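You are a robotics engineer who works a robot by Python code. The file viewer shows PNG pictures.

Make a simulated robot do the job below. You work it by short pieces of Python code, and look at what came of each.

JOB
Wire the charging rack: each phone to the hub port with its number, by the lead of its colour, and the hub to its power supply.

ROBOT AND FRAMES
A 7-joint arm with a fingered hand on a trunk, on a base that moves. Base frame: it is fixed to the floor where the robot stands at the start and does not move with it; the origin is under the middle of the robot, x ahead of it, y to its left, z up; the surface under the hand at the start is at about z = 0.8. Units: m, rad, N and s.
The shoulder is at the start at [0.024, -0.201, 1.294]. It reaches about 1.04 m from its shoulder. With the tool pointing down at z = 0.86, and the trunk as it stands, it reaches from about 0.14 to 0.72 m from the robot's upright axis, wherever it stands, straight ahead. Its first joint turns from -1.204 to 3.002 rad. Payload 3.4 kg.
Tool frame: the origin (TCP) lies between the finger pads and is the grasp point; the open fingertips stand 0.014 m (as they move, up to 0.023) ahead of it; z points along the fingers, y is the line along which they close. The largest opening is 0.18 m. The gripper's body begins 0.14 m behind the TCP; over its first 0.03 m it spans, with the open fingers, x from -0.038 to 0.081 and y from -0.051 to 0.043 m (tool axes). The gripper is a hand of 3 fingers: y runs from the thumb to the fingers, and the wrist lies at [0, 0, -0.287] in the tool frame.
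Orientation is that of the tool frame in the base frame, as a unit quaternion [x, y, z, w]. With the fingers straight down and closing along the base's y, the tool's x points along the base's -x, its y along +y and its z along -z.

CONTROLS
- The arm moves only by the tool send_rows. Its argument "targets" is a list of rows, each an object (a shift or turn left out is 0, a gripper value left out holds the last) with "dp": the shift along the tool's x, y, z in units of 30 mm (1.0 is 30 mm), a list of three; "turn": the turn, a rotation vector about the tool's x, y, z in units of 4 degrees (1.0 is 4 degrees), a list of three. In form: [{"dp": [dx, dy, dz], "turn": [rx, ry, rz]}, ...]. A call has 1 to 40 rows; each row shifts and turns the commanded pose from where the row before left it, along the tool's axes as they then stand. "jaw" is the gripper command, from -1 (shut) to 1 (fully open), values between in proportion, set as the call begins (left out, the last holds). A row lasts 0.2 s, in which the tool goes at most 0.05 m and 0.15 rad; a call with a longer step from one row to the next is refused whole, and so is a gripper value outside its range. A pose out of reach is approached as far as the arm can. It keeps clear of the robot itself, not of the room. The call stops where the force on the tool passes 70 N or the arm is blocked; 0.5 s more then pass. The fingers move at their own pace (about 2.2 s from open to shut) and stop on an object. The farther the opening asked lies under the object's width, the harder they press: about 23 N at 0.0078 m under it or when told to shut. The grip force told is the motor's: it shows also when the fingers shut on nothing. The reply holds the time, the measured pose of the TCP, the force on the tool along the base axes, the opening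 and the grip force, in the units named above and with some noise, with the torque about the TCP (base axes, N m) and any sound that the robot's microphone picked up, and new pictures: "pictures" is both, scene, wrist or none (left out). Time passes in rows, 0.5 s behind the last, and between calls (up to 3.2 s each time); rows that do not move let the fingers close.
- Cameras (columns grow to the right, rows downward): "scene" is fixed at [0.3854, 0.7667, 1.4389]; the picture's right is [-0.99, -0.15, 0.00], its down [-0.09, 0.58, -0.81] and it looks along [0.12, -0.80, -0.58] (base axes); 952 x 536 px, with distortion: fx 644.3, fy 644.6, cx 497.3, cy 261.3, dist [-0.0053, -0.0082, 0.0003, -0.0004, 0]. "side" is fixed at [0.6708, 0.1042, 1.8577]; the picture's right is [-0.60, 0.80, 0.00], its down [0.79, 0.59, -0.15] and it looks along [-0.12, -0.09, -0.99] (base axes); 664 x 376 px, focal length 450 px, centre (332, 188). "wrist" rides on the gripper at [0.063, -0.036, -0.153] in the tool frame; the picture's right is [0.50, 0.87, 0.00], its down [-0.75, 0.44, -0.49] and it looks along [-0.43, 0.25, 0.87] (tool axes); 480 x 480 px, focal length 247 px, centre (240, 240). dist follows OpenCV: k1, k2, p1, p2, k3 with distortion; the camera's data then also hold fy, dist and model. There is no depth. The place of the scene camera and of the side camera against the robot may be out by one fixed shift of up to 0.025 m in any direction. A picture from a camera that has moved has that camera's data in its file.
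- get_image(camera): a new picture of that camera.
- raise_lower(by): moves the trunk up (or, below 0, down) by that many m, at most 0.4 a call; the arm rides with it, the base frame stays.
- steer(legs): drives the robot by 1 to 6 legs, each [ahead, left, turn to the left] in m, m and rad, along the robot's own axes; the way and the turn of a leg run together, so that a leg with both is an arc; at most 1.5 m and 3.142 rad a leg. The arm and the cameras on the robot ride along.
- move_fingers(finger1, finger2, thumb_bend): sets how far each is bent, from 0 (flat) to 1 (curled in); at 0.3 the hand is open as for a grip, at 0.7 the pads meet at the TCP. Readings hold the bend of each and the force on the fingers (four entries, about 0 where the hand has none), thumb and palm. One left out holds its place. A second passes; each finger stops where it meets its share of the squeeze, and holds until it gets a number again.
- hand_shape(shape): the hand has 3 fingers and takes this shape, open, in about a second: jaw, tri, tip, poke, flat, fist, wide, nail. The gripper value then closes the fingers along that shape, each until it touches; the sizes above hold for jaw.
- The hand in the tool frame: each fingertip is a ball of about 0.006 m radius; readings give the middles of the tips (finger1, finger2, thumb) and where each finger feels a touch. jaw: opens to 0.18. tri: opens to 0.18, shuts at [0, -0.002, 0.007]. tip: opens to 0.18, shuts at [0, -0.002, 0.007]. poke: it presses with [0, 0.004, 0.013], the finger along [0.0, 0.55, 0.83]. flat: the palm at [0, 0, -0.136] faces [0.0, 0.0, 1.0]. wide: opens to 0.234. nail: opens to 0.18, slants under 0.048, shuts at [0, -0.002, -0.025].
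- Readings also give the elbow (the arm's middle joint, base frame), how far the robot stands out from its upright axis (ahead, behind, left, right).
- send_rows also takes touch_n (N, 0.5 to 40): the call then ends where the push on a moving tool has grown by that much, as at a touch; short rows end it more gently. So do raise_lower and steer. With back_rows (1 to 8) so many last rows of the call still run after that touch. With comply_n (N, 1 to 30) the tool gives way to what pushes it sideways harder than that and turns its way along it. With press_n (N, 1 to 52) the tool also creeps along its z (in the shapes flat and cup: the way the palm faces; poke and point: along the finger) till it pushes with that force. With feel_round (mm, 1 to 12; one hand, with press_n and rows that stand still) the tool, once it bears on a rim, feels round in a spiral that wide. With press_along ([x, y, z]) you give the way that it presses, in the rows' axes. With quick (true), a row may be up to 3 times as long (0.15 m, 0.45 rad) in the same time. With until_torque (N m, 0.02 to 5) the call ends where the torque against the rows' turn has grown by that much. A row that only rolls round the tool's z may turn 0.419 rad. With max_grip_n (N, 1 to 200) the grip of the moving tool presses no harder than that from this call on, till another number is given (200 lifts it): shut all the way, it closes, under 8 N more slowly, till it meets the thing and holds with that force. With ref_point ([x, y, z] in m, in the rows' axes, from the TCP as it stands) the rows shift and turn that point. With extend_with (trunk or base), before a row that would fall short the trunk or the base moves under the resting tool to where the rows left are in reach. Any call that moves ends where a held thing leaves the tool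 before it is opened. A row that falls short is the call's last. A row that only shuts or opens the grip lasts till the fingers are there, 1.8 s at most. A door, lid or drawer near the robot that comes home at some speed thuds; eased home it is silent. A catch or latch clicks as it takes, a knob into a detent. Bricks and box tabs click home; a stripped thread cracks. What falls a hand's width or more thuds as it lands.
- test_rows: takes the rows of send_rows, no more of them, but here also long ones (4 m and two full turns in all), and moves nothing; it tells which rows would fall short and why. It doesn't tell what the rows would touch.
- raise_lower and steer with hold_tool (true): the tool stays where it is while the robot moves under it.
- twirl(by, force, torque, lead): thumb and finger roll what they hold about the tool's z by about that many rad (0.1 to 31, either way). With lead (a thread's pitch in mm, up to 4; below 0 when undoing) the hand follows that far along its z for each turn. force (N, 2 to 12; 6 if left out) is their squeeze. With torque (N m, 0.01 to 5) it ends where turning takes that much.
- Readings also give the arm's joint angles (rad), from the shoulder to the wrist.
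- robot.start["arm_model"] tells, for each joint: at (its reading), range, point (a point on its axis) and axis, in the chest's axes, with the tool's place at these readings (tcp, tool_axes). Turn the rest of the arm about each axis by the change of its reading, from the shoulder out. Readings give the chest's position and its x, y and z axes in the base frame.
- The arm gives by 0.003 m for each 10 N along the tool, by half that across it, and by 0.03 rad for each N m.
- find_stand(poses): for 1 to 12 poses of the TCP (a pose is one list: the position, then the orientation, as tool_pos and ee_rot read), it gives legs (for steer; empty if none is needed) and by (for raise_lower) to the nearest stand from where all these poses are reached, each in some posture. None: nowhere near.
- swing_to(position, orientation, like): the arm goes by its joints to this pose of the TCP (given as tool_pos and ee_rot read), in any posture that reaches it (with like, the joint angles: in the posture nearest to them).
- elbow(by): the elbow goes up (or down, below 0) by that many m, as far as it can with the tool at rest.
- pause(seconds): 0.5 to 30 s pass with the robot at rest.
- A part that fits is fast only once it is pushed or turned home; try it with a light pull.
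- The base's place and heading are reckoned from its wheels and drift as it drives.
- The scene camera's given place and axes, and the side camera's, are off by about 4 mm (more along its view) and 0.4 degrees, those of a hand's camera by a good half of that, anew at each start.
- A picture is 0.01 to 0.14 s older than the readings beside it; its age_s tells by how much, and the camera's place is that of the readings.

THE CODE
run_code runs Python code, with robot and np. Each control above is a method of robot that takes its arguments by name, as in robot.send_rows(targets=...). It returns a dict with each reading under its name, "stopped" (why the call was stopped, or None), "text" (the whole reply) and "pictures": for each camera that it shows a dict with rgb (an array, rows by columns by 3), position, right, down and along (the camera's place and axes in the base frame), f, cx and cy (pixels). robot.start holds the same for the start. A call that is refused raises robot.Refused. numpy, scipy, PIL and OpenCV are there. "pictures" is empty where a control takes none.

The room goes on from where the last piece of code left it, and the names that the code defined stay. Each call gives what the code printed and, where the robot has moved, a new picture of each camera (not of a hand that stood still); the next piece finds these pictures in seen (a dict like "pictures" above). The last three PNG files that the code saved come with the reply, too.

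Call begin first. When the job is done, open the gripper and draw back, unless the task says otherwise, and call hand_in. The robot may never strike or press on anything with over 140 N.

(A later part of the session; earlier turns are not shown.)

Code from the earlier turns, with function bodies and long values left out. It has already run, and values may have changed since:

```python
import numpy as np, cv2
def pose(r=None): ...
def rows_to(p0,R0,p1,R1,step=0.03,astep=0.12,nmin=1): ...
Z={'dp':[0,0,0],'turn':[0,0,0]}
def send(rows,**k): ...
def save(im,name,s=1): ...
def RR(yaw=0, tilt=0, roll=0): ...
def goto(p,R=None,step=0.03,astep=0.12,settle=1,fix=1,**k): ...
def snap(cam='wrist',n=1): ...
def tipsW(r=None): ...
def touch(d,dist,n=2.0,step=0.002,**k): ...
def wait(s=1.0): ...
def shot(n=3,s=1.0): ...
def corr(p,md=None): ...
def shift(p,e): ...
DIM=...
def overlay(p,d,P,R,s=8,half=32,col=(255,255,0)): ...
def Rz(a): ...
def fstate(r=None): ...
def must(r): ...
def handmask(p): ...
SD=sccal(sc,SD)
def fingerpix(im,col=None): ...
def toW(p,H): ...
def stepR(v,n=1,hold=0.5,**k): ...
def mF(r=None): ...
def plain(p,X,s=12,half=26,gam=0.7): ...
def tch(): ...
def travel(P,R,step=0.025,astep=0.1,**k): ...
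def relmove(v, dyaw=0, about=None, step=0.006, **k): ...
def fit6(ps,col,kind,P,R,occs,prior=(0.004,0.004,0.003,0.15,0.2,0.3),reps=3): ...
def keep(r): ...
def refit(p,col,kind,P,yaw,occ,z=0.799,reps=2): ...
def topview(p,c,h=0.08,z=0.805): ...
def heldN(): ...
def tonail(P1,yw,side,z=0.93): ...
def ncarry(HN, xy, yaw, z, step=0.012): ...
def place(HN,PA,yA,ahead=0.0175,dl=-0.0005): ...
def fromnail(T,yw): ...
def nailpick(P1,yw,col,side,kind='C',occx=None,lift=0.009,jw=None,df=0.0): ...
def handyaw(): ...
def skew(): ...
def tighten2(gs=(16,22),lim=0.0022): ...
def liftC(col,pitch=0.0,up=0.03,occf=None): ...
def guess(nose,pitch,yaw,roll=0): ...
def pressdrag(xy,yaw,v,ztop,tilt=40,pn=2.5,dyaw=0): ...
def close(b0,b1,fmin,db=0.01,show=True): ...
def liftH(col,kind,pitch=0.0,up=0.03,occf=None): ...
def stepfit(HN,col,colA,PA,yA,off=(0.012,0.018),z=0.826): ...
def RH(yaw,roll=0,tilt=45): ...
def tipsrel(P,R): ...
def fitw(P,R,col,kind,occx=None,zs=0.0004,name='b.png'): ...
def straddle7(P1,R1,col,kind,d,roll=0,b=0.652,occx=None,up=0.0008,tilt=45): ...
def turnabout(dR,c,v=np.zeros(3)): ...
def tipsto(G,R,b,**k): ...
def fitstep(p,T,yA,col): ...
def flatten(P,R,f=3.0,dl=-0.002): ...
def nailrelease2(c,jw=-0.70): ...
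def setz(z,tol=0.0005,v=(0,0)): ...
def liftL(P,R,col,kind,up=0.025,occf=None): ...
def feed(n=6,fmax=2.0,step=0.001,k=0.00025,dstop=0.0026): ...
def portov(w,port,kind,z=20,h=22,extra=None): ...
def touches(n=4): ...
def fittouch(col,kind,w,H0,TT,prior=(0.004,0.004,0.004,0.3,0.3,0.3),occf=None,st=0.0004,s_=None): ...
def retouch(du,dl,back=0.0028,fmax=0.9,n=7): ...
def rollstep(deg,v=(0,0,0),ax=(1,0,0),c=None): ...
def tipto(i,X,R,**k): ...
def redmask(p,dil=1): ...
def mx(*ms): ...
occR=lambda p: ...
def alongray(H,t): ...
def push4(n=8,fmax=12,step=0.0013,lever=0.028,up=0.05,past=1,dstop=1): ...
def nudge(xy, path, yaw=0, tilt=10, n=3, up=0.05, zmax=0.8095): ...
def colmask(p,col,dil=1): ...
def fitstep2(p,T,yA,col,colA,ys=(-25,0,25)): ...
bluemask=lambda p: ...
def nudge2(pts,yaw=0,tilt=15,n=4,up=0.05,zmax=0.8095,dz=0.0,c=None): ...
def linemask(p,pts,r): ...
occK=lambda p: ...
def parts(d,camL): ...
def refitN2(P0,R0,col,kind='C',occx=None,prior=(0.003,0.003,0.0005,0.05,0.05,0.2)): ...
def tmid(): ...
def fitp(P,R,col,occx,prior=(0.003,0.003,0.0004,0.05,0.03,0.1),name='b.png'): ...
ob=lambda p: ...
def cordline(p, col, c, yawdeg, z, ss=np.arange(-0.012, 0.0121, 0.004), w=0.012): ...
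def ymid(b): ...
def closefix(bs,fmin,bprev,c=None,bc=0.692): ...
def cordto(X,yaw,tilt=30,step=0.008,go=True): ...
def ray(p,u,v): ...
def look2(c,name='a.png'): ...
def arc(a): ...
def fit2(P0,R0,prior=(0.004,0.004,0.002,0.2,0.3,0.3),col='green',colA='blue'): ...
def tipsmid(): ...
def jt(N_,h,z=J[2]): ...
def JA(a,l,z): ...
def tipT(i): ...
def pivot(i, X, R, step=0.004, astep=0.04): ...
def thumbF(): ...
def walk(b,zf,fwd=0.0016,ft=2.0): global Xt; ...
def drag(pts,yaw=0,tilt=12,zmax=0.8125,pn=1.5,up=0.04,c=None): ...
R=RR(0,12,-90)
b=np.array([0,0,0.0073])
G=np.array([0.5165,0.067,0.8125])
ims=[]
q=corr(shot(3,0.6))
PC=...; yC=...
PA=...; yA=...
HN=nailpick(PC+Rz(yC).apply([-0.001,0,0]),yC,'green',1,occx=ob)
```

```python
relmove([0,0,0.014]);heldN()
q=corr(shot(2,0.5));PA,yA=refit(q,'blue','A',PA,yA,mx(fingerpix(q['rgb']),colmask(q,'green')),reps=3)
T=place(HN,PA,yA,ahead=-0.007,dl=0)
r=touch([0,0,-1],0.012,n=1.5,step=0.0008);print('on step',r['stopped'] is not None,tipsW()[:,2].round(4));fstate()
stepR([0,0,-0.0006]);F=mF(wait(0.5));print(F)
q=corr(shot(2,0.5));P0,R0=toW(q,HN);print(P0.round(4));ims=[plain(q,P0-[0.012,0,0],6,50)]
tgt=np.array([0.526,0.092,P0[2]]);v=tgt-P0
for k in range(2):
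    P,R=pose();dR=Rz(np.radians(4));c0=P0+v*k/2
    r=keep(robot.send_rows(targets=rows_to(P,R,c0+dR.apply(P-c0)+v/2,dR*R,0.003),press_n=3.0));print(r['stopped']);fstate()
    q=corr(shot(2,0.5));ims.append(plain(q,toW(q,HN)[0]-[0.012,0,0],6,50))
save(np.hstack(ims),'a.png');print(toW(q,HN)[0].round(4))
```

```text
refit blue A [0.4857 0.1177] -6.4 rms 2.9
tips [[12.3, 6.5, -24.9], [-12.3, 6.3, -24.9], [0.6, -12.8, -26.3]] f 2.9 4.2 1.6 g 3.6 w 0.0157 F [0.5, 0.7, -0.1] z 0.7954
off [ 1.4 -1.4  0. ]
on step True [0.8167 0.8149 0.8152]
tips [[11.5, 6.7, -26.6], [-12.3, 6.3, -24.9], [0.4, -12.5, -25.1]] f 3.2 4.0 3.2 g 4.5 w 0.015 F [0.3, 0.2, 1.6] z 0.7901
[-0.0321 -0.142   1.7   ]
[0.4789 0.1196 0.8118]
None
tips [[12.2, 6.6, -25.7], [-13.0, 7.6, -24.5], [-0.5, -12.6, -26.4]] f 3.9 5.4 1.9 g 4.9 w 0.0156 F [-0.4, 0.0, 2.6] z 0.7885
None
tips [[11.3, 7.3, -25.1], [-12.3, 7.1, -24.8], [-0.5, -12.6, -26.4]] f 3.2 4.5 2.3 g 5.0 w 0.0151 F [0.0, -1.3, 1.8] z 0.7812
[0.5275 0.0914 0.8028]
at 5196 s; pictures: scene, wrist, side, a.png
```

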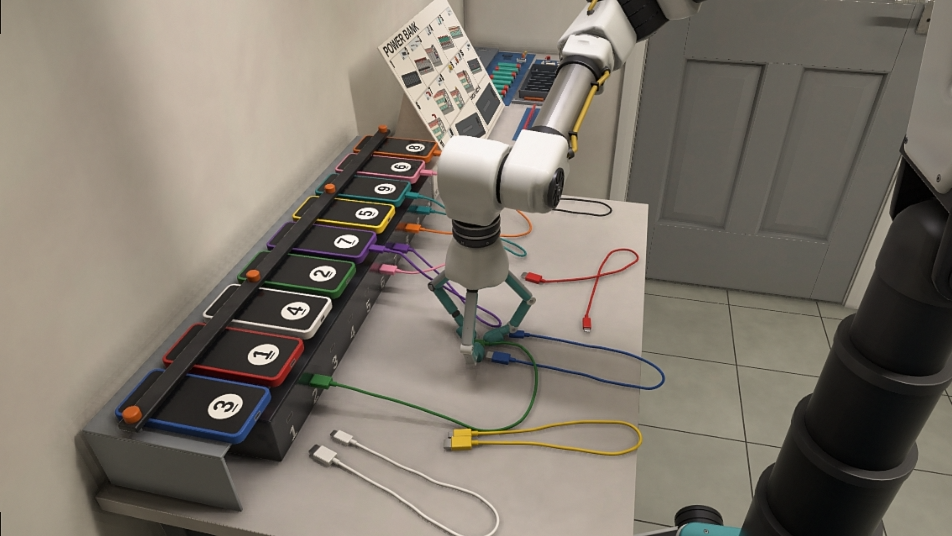

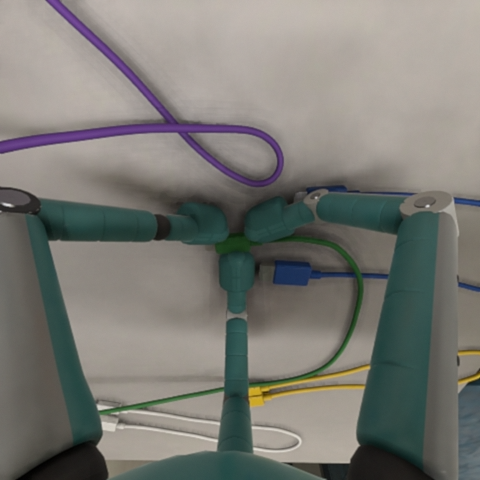

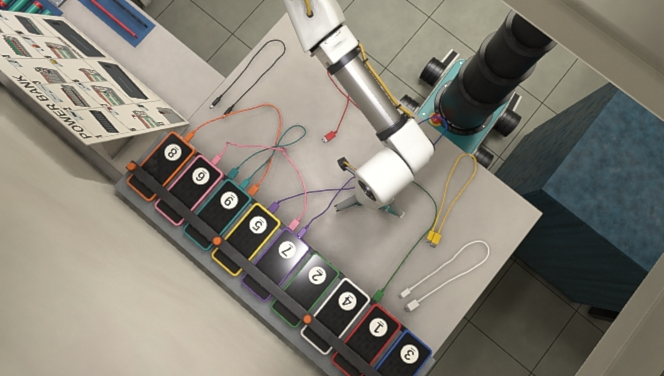

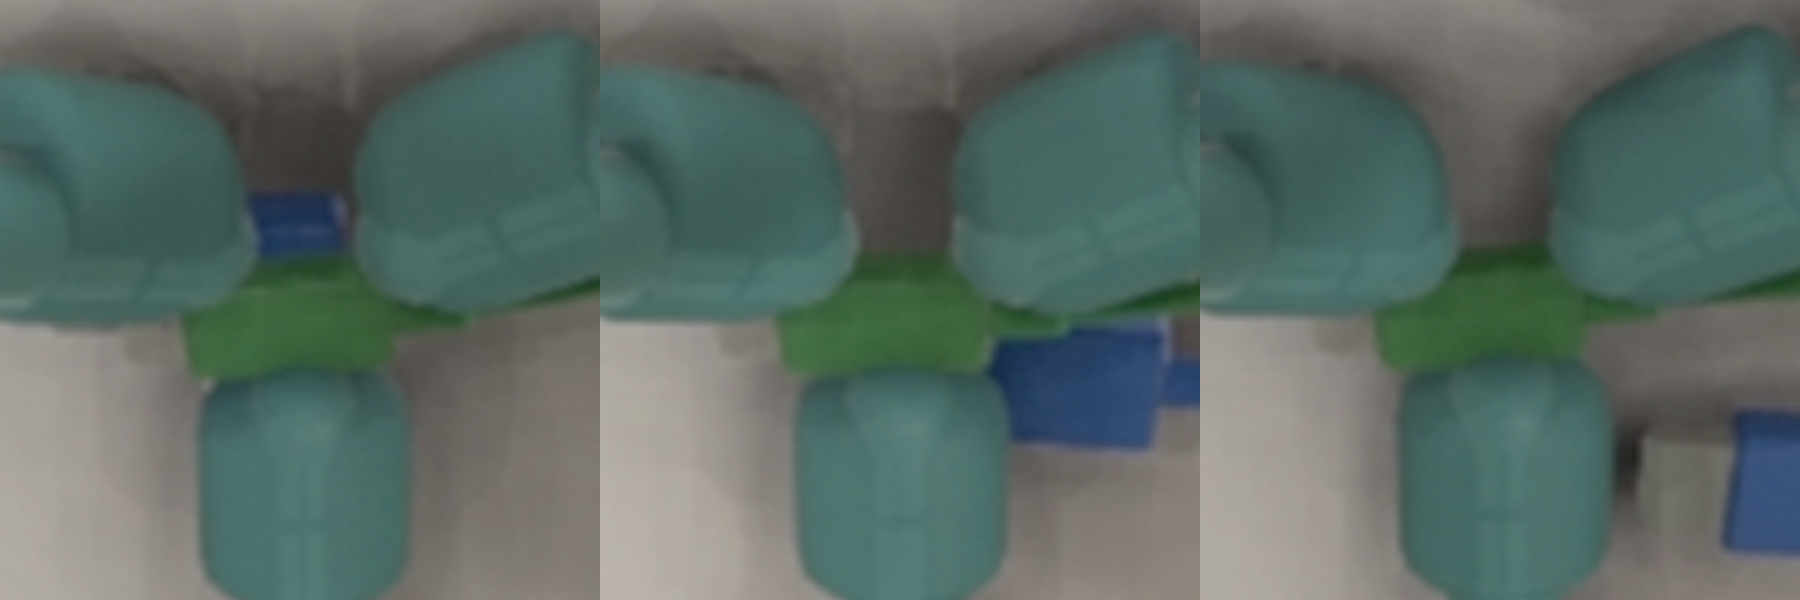

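```python
relmove([0,0,0.02],step=0.004);heldN()
q=corr(shot(2,0.5));PA,yA=refit(q,'blue','A',PA+[0.004,0,0],yA,mx(fingerpix(q['rgb']),colmask(q,'green')),reps=4)
ncarry(HN,(0.485,0.15),5,0.824,step=0.008)
ncarry(HN,(0.475,0.20),15,0.824,step=0.008);wait(1);s1=snap('scene',1)
def probe(HN,col,colA,PA,yA,jw=-0.76,ahead=-0.007,dl=0):
    T=place(HN,PA,yA,ahead=ahead,dl=dl)
    r=touch([0,0,-1],0.012,n=0.8,step=0.0008);print('on step',r['stopped'] is not None,tipsW()[:,2].round(4));stepR([0,0,0.0006])
    c=T-Rz(yA).apply([0.016,0,-0.008]);q0=corr(shot(2,0.5));P0,R0=toW(q0,HN)
    send([Z]*5,jaw=jw);fstate();q1=corr(shot(2,1.0));P1,R1=fit6([q1],col,'C',P0,R0,[mx(fingerpix(q1['rgb']),colmask(q1,colA,0))],prior=(0.004,0.004,0.0004,0.03,0.03,0.3))
    print('moved',(R0.inv().apply(P1-P0)*1000).round(1),np.degrees((R1*R0.inv()).as_euler('ZYX')[0]).round(1))
    save(np.hstack([plain(q0,c,10,32),plain(q1,c,10,32),overlay(q1,DIM['C'],P1,R1,10,32)]),'b.png');return T
T=probe(HN,'green','blue',PA,yA);save(s1['rgb'][200:536,300:700],'a.png')
```

```text
refit blue A [0.4898 0.1133] -4.8 rms 3.1
tips [[9.9, 6.7, -25.8], [-11.9, 6.4, -24.7], [-0.7, -12.6, -26.0]] f 2.9 4.6 2.9 g 4.7 w 0.0142 F [-0.6, 0.4, 0.5] z 0.8009
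tips [[9.9, 6.7, -25.8], [-11.9, 6.4, -24.7], [-0.7, -12.6, -26.0]] f 2.5 4.6 3.0 g 4.9 w 0.0142 F [-0.3, -0.9, 0.9] z 0.8031
tips [[9.9, 6.7, -25.8], [-11.8, 5.8, -25.0], [-0.7, -12.6, -26.0]] f 2.3 4.5 2.9 g 4.6 w 0.0137 F [0.2, 0.3, 0.2] z 0.7965
off [-0.  -2.6  0. ]
on step True [0.8195 0.819  0.8196]
tips [[15.4, 9.4, -25.6], [-15.2, 9.2, -24.3], [-0.3, -16.9, -24.8]] f 0.0 0.1 0.0 g 0.0 w 0.0223 F [0.04, 0.23, -0.1] z 0.7939
pose [0.484  0.1157 0.8152] yaw,pitch(down),roll [11.9  0.3  0. ] rms 3.3
moved [ 2.4  0.2 -0. ] 16.5
at 5215 s; pictures: scene, wrist, side, b.png, a.png
```

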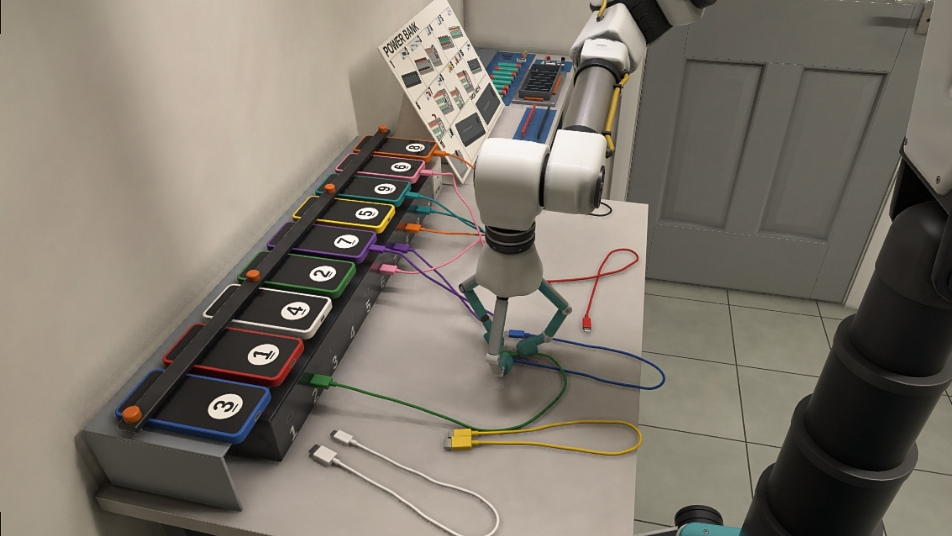

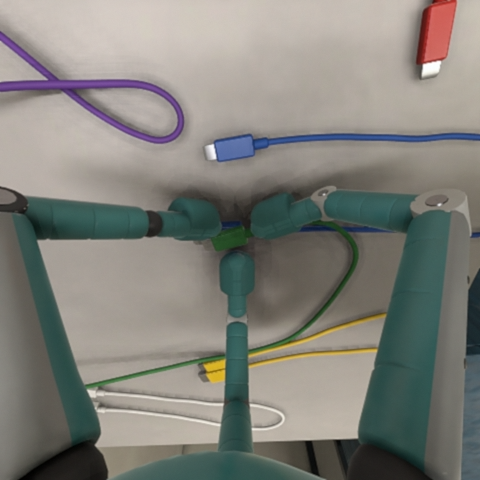

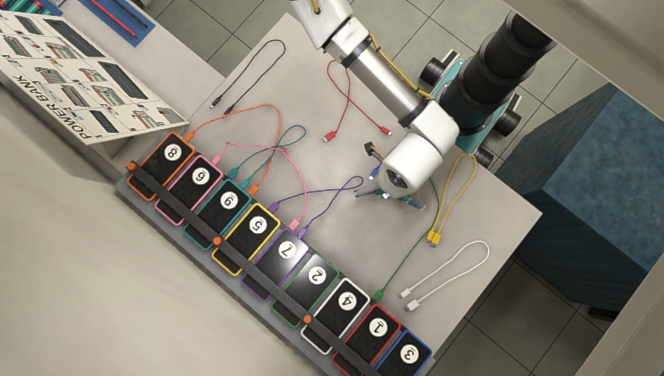

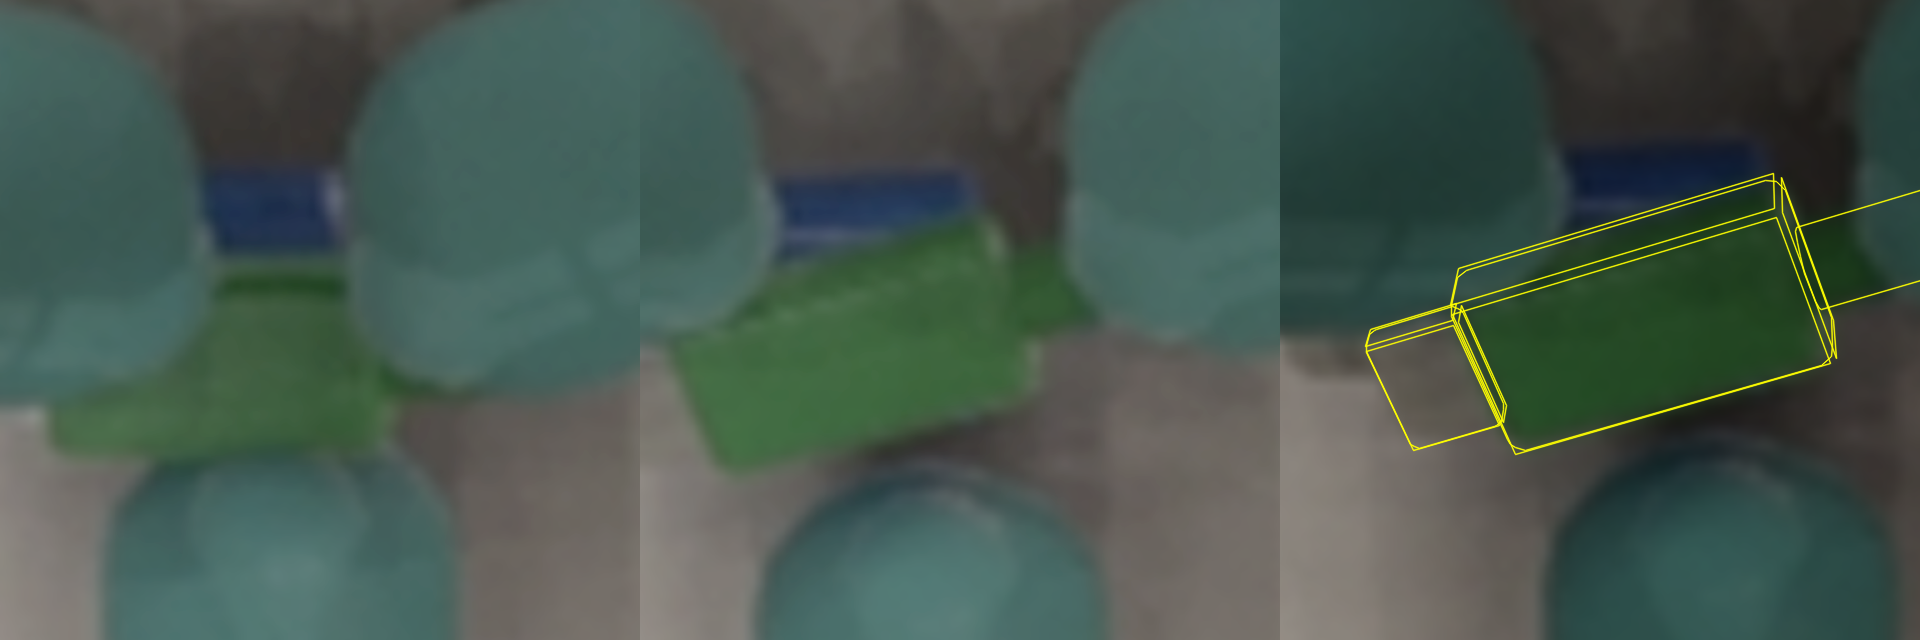

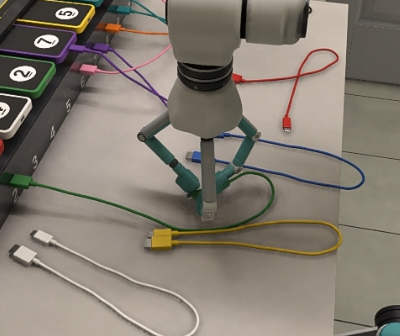

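```python
q1=corr(shot(3,0.5));oc=mx(fingerpix(q1['rgb']),colmask(q1,'blue',0))
P1,R1=fit6([q1],'green','C',np.array([0.484,0.118,0.8095]),Rz(np.radians(12)),[oc],prior=(0.004,0.004,0.0003,0.03,0.03,0.3));print((Rz(-yA).apply(P1-PA)*1000).round(1),(R1.inv().apply(tipsW()-P1)*1000).round(1))
save(np.hstack([overlay(q1,DIM['C'],P1,R1,10,32),overlay(q1,DIM['A'],PA,Rz(yA),10,32),plain(shift(snap('scene',4),SD),P1-[0.02,0,0],10,32)]),'b.png')
```

```text
pose [0.4849 0.1191 0.8095] yaw,pitch(down),roll [12.2 -0.   0. ] rms 3.1
[-5.4  5.4  7. ] [[-33.9  -8.3  10. ]
 [-10.8  11.7   8.5]
 [ -4.7 -17.7   9. ]]
at 5216 s; pictures: scene, wrist, side, b.png
```

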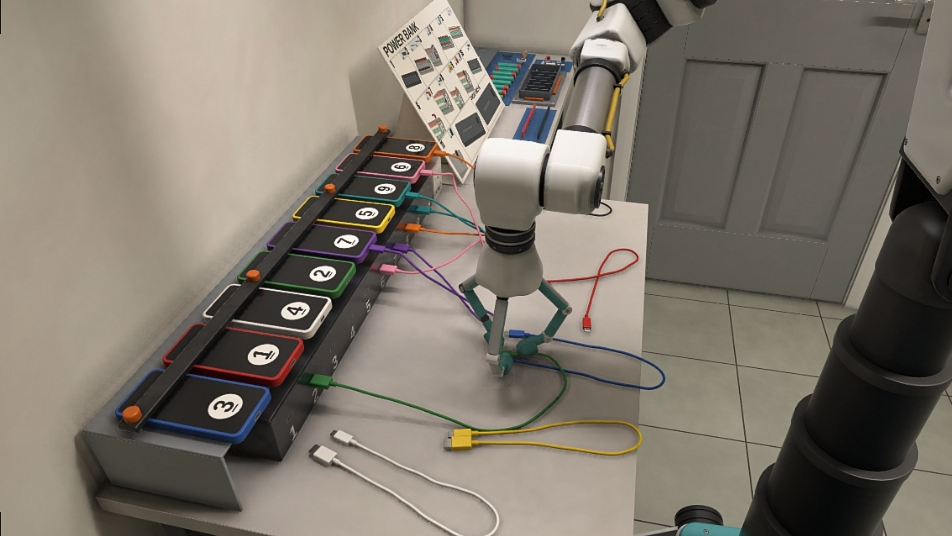

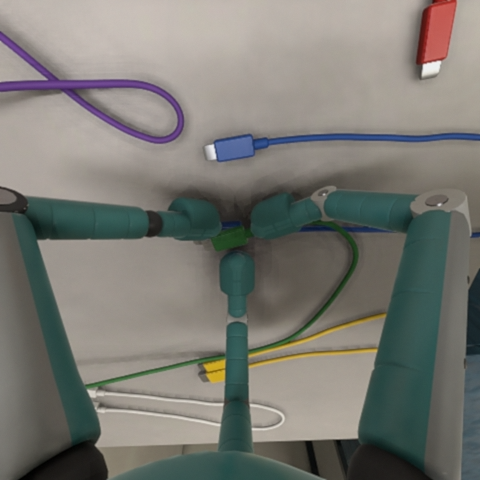

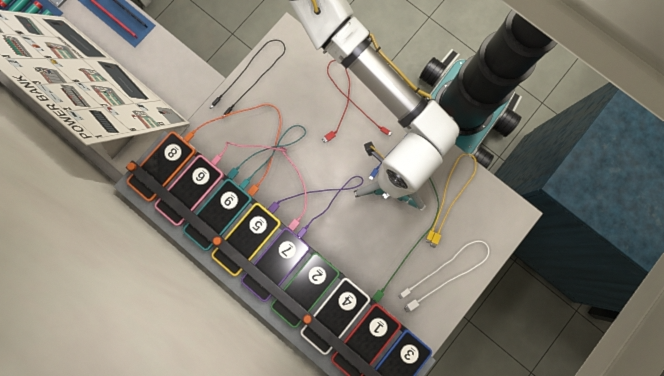

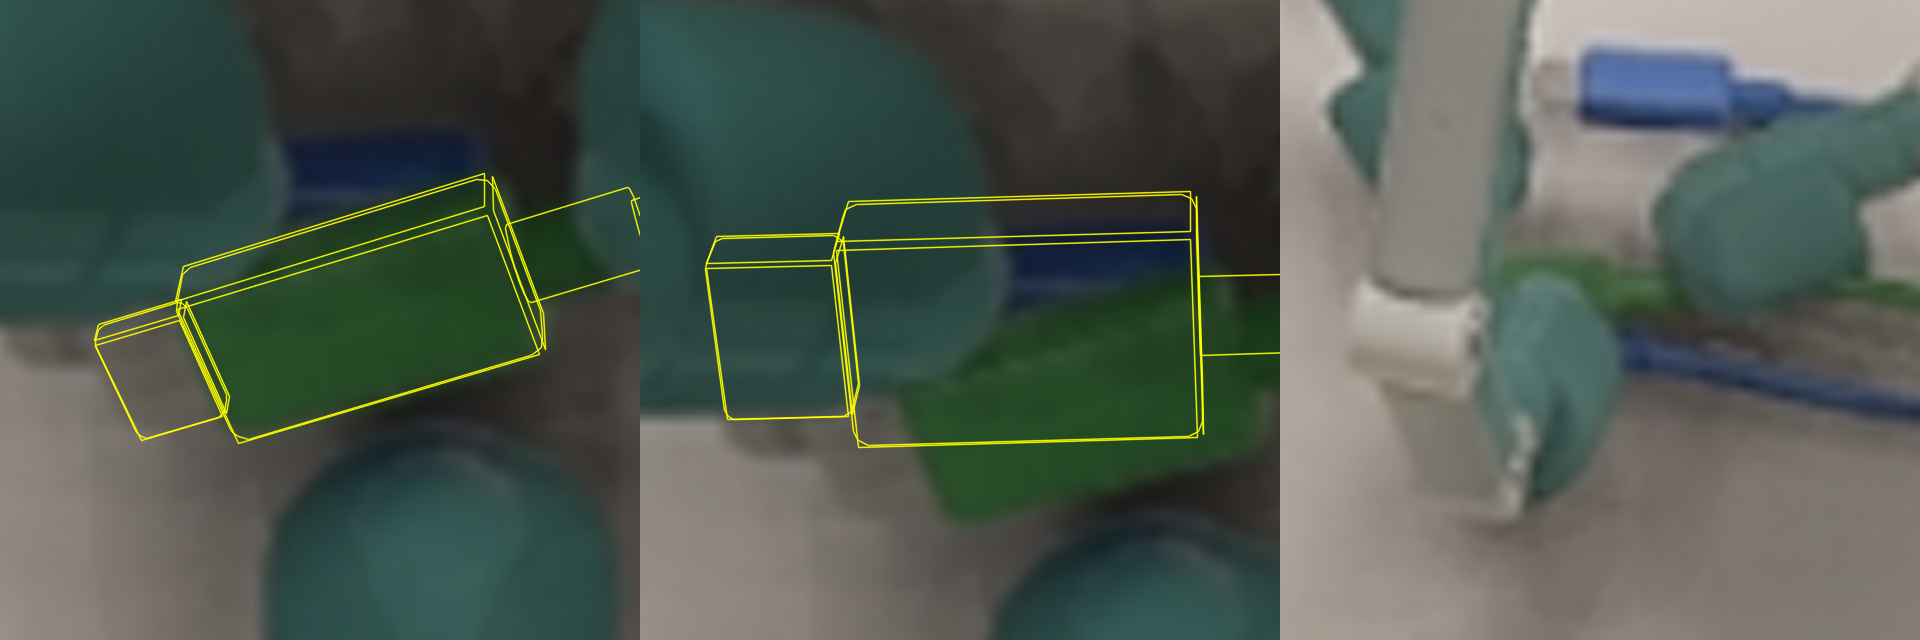

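```python
c=P1-[0.014,0,0];ims=[plain(q1,c,10,32)]
for dz in (0.003,0.004):
    relmove([0,0,dz],step=0.002);q1=corr(shot(2,0.8));oc=mx(fingerpix(q1['rgb']),colmask(q1,'blue',0))
    P2,R2=fit6([q1],'green','C',P1,R1,[oc],prior=(0.004,0.004,0.0003,0.03,0.03,0.3));ims.append(plain(q1,c,10,32))
    if np.linalg.norm((P2-R2.apply([0.029,0,0]))-(P1-R1.apply([0.029,0,0])))>0.004: break
save(np.hstack(ims),'b.png');print(tipsW().round(4))
```

```text
pose [0.4843 0.1195 0.8095] yaw,pitch(down),roll [11.6 -0.  -0. ] rms 3.3
pose [0.4862 0.118  0.8095] yaw,pitch(down),roll [11.   0.   0.1] rms 3.0
[[0.4551 0.1028 0.8269]
 [0.4734 0.1273 0.8255]
 [0.4856 0.0998 0.8259]]
at 5219 s; pictures: scene, wrist, side, b.png
```

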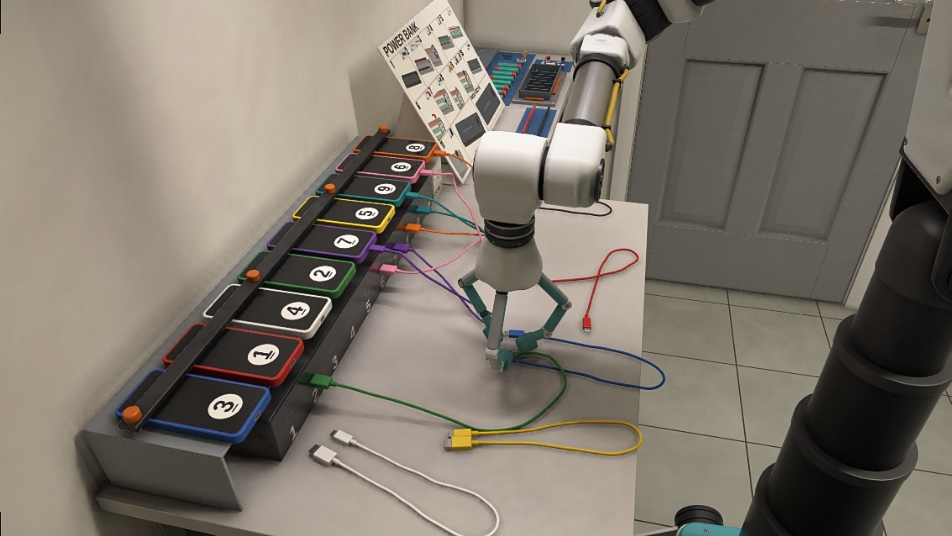

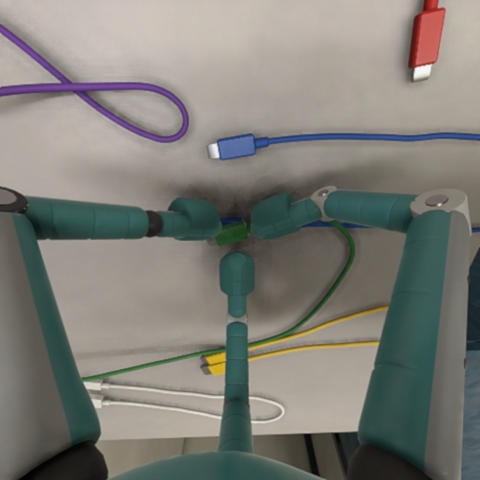

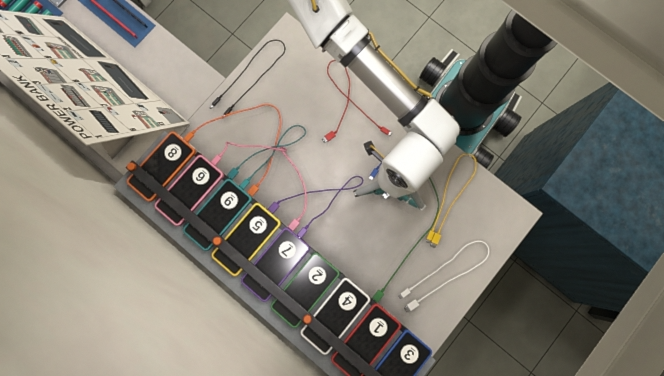

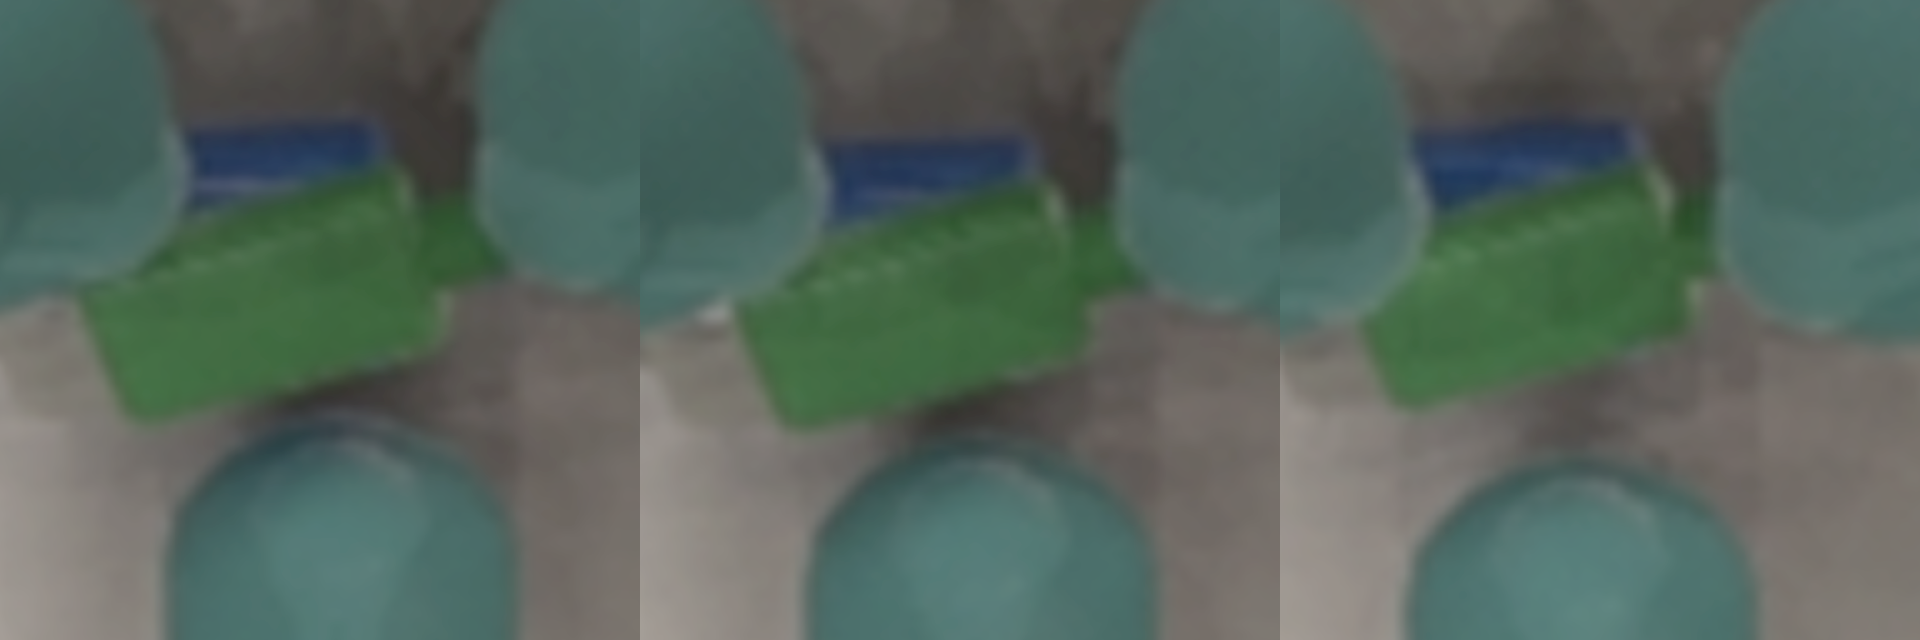

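```python
P,R=pose();goto(P+[0,0,0.03],R,fix=0,step=0.008)
T=P2.copy();p=fromnail(T,0.1);P4,R4=fitstep2(p,T,0.18,'green','blue',ys=(0,))
PA,yA=refit(p,'blue','A',PA+[0,0.002,0],yA,mx(handmask(p),colmask(p,'green')),reps=3);print((Rz(-yA).apply(P4-PA)*1000).round(1))
```

```text
0 [0.485  0.1167 0.81  ] 8.1 6.0
pose [0.4853 0.1167 0.8102] yaw,pitch(down),roll [ 8.6 -1.6 -3.4] rms 6.3
refit blue A [0.4902 0.115 ] -3.5 rms 4.6
[-5.   1.4  7.7]
at 5232 s; pictures: scene, wrist, side, a.png, c.png
```

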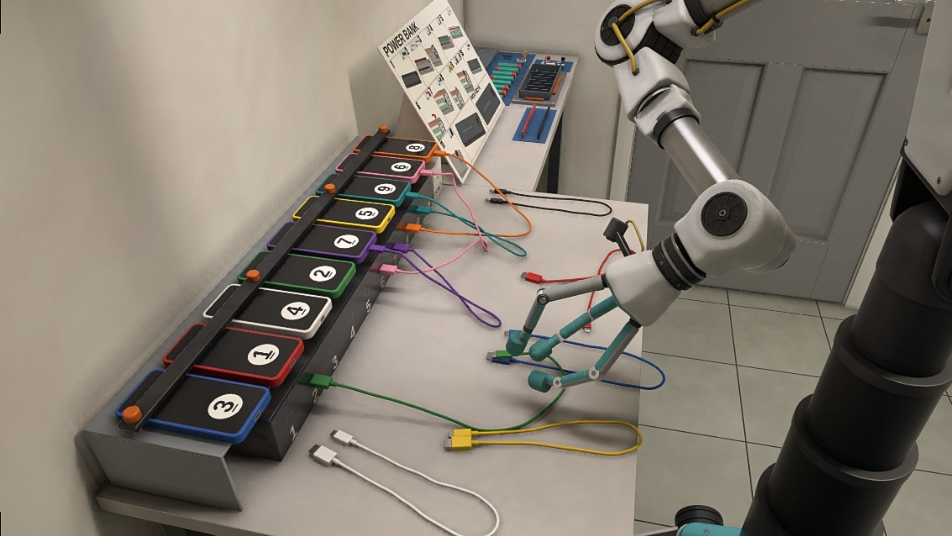

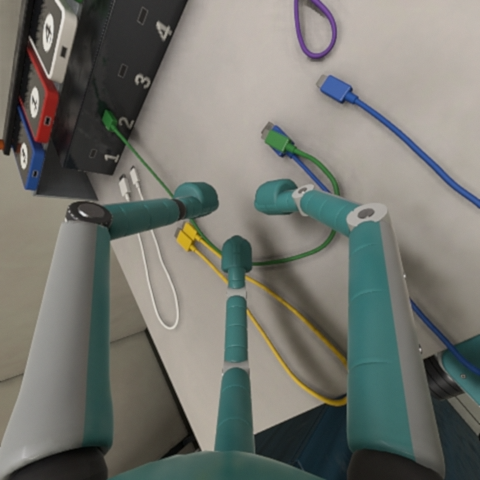

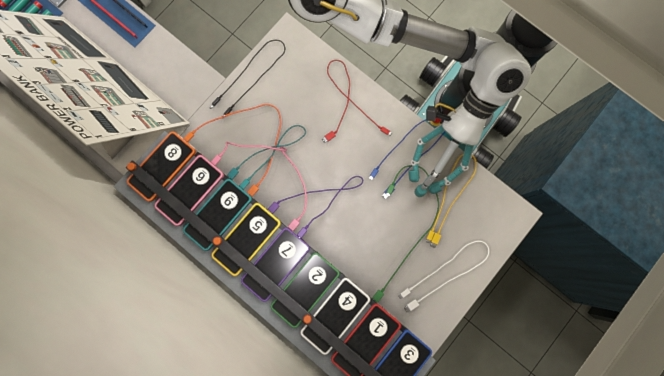

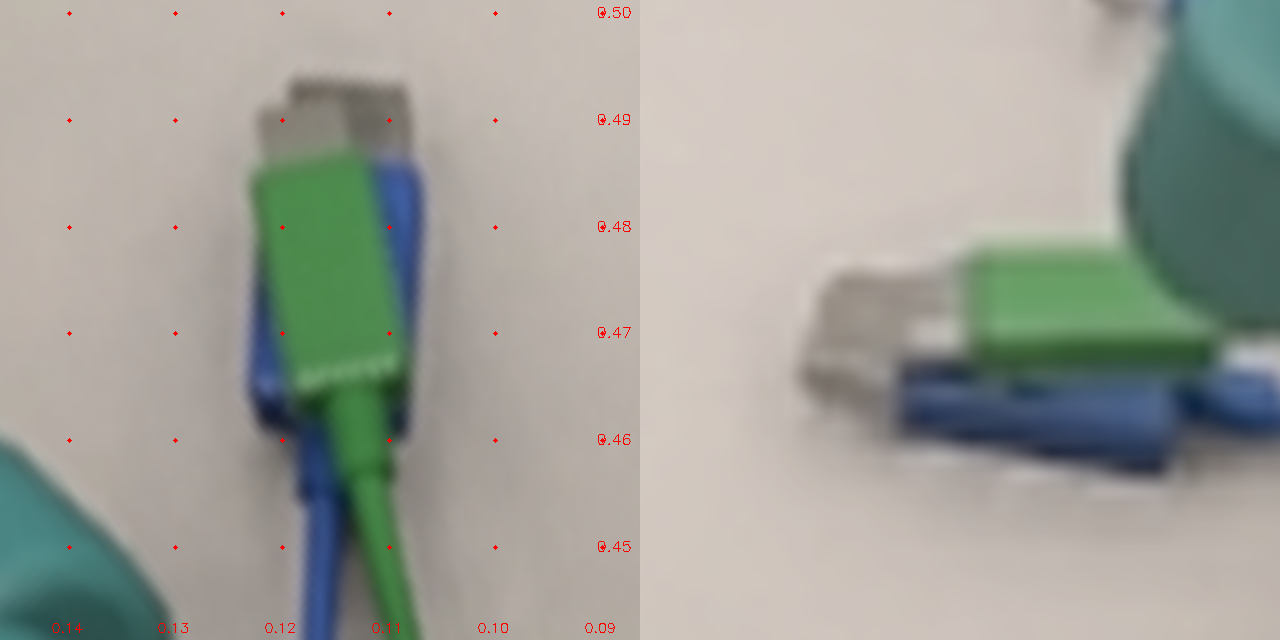

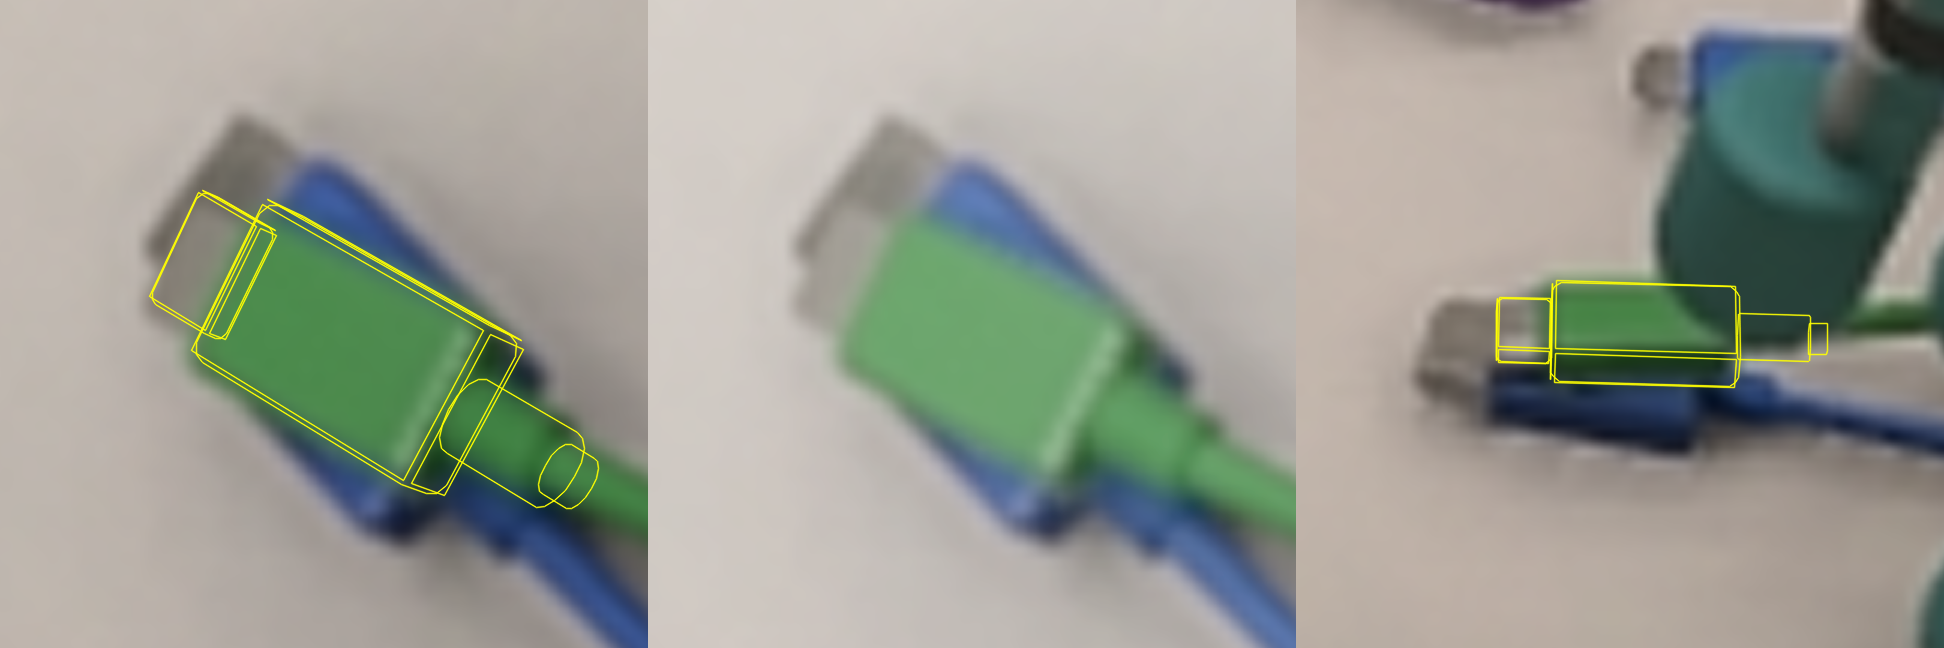

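```python
P4=P4+R4.apply([0.0007,0,0]);R4=Rz(np.radians(9.5));P4[2]=0.8098
P5,R5,t=straddle7(P4,R4,'green','C',0.0283,roll=0,b=0.666,tilt=36,occx=ob);fstate()
```

```text
down True [0.8075 0.8087 0.9131]
pose [0.4874 0.1174 0.8099] yaw,pitch(down),roll [ 9.2 -2.1  3.4] rms 3.9
tips in plug frame [[-33.9, -12.2, 0.3], [-33.1, 14.6, -1.3]] tip z [0.8074 0.8074]
tips [[12.1, 8.3, 6.5], [-14.7, 7.7, 7.1], [0.6, -137.5, -15.1]] f 0.1 0.1 0.0 g 0.3 w 0.1328 F [0.37, 0.29, 0.09] z 0.8176
at 5243 s; pictures: scene, wrist, side, b.png
```

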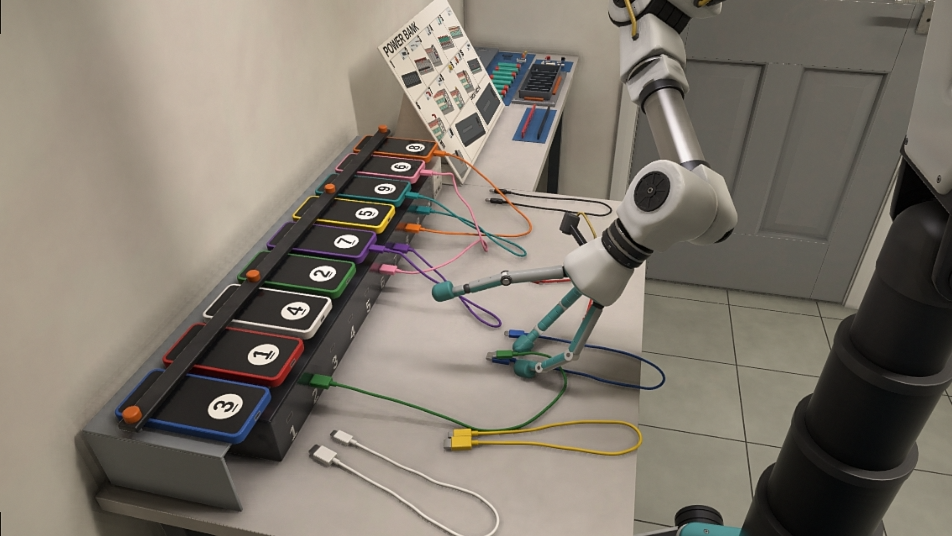

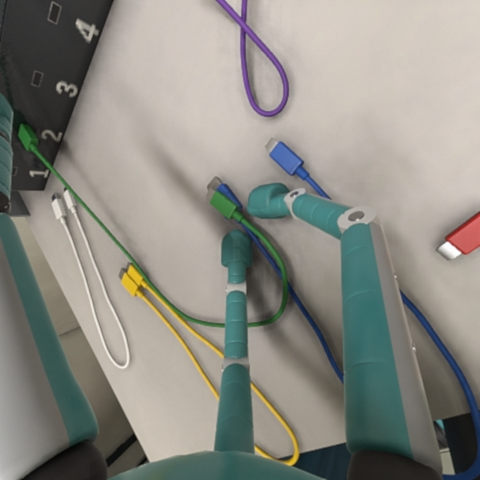

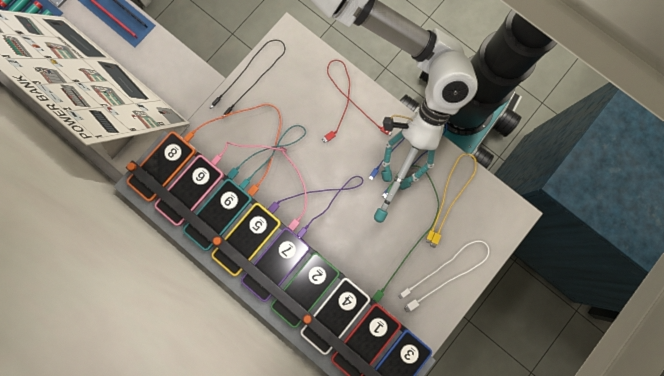

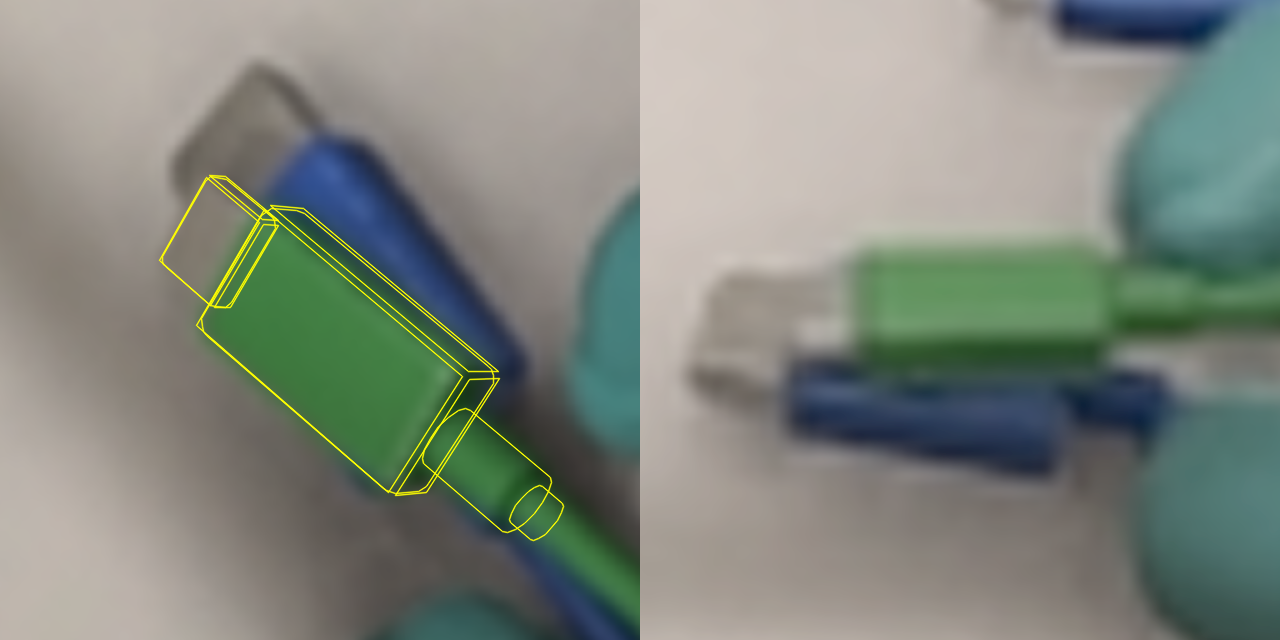

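```python
def centre(P5,R5,t,col,occx,want=(-29.3,0,-1.0),n=3,kind='C'):
    for k in range(n):
        e=np.array(want)/1e3-t.mean(0)
        if abs(e[0])<0.0009 and abs(e[1])<0.0009: break
        v=Rz(R5.as_euler('ZYX')[0]).apply([e[0],e[1],0]);v[2]=np.clip(0.8084-tipsW()[:2,2].mean(),-0.0005,0.001);relmove(v*[0.9,0.9,1],step=0.002)
        P5,R5,t=fitw(P5,R5,col,kind,occx=occx)
    return P5,R5,t
P5,R5,t=centre(P5,R5,t,'green',ob)
m=t.mean(0)*1000
if abs(m[0]+29.3)<1.5 and abs(m[1])<1.5:
    q=corr(shot(1,0.5));ims=[]
    for b in (0.678,0.686,0.694,0.702,0.708):
        ok=close(b,b,3.2);ims.append(plain(corr(shot(1,0.5)),P5-R5.apply([0.015,0,0]),8,30))
        if ok: break
    tch();save(np.hstack(ims[-4:]),'a.png')
```

```text
pose [0.4855 0.1173 0.8099] yaw,pitch(down),roll [ 9.4 -2.   5.1] rms 3.6
tips in plug frame [[-26.8, -12.2, 1.7], [-25.9, 14.5, -0.8]] tip z [0.8087 0.8087]
pose [0.4863 0.1178 0.8101] yaw,pitch(down),roll [ 9.3 -3.   9.4] rms 3.4
tips in plug frame [[-30.4, -15.1, 3.9], [-29.6, 11.3, -0.6]] tip z [0.8091 0.8089]
pose [0.4859 0.1182 0.8102] yaw,pitch(down),roll [ 9.3 -3.9  8.7] rms 3.6
tips in plug frame [[-30.7, -12.8, 2.1], [-29.9, 13.7, -2.1]] tip z [0.8074 0.8074]
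0.678 [[10.5, 7.3, 6.7], [-10.8, 7.5, 7.0]] [0.1, 0.1] [0.67, 0.67] [0.8079 0.8076]
0.686 [[10.3, 6.3, 7.5], [-8.9, 6.3, 7.7]] [0.0, 0.0] [0.68, 0.68] [0.8078 0.8077]
0.694 [[7.1, 2.8, 6.4], [-7.0, 3.4, 6.7]] [1.7, 1.5] [0.7, 0.69] [0.8108 0.8102]
0.702 [[6.1, 3.9, 7.1], [-4.8, 4.3, 7.6]] [0.0, 0.0] [0.7, 0.7] [0.8095 0.8089]
0.708 [[5.8, 3.0, 7.7], [-4.8, 4.3, 7.6]] [0.0, 0.0] [0.7, 0.7] [0.8096 0.8089]
   touch [[nan, nan, nan], [nan, nan, nan]] below centre [nan nan] tip z [0.8096 0.8089]
at 5257 s; pictures: scene, wrist, side, b.png, a.png
```

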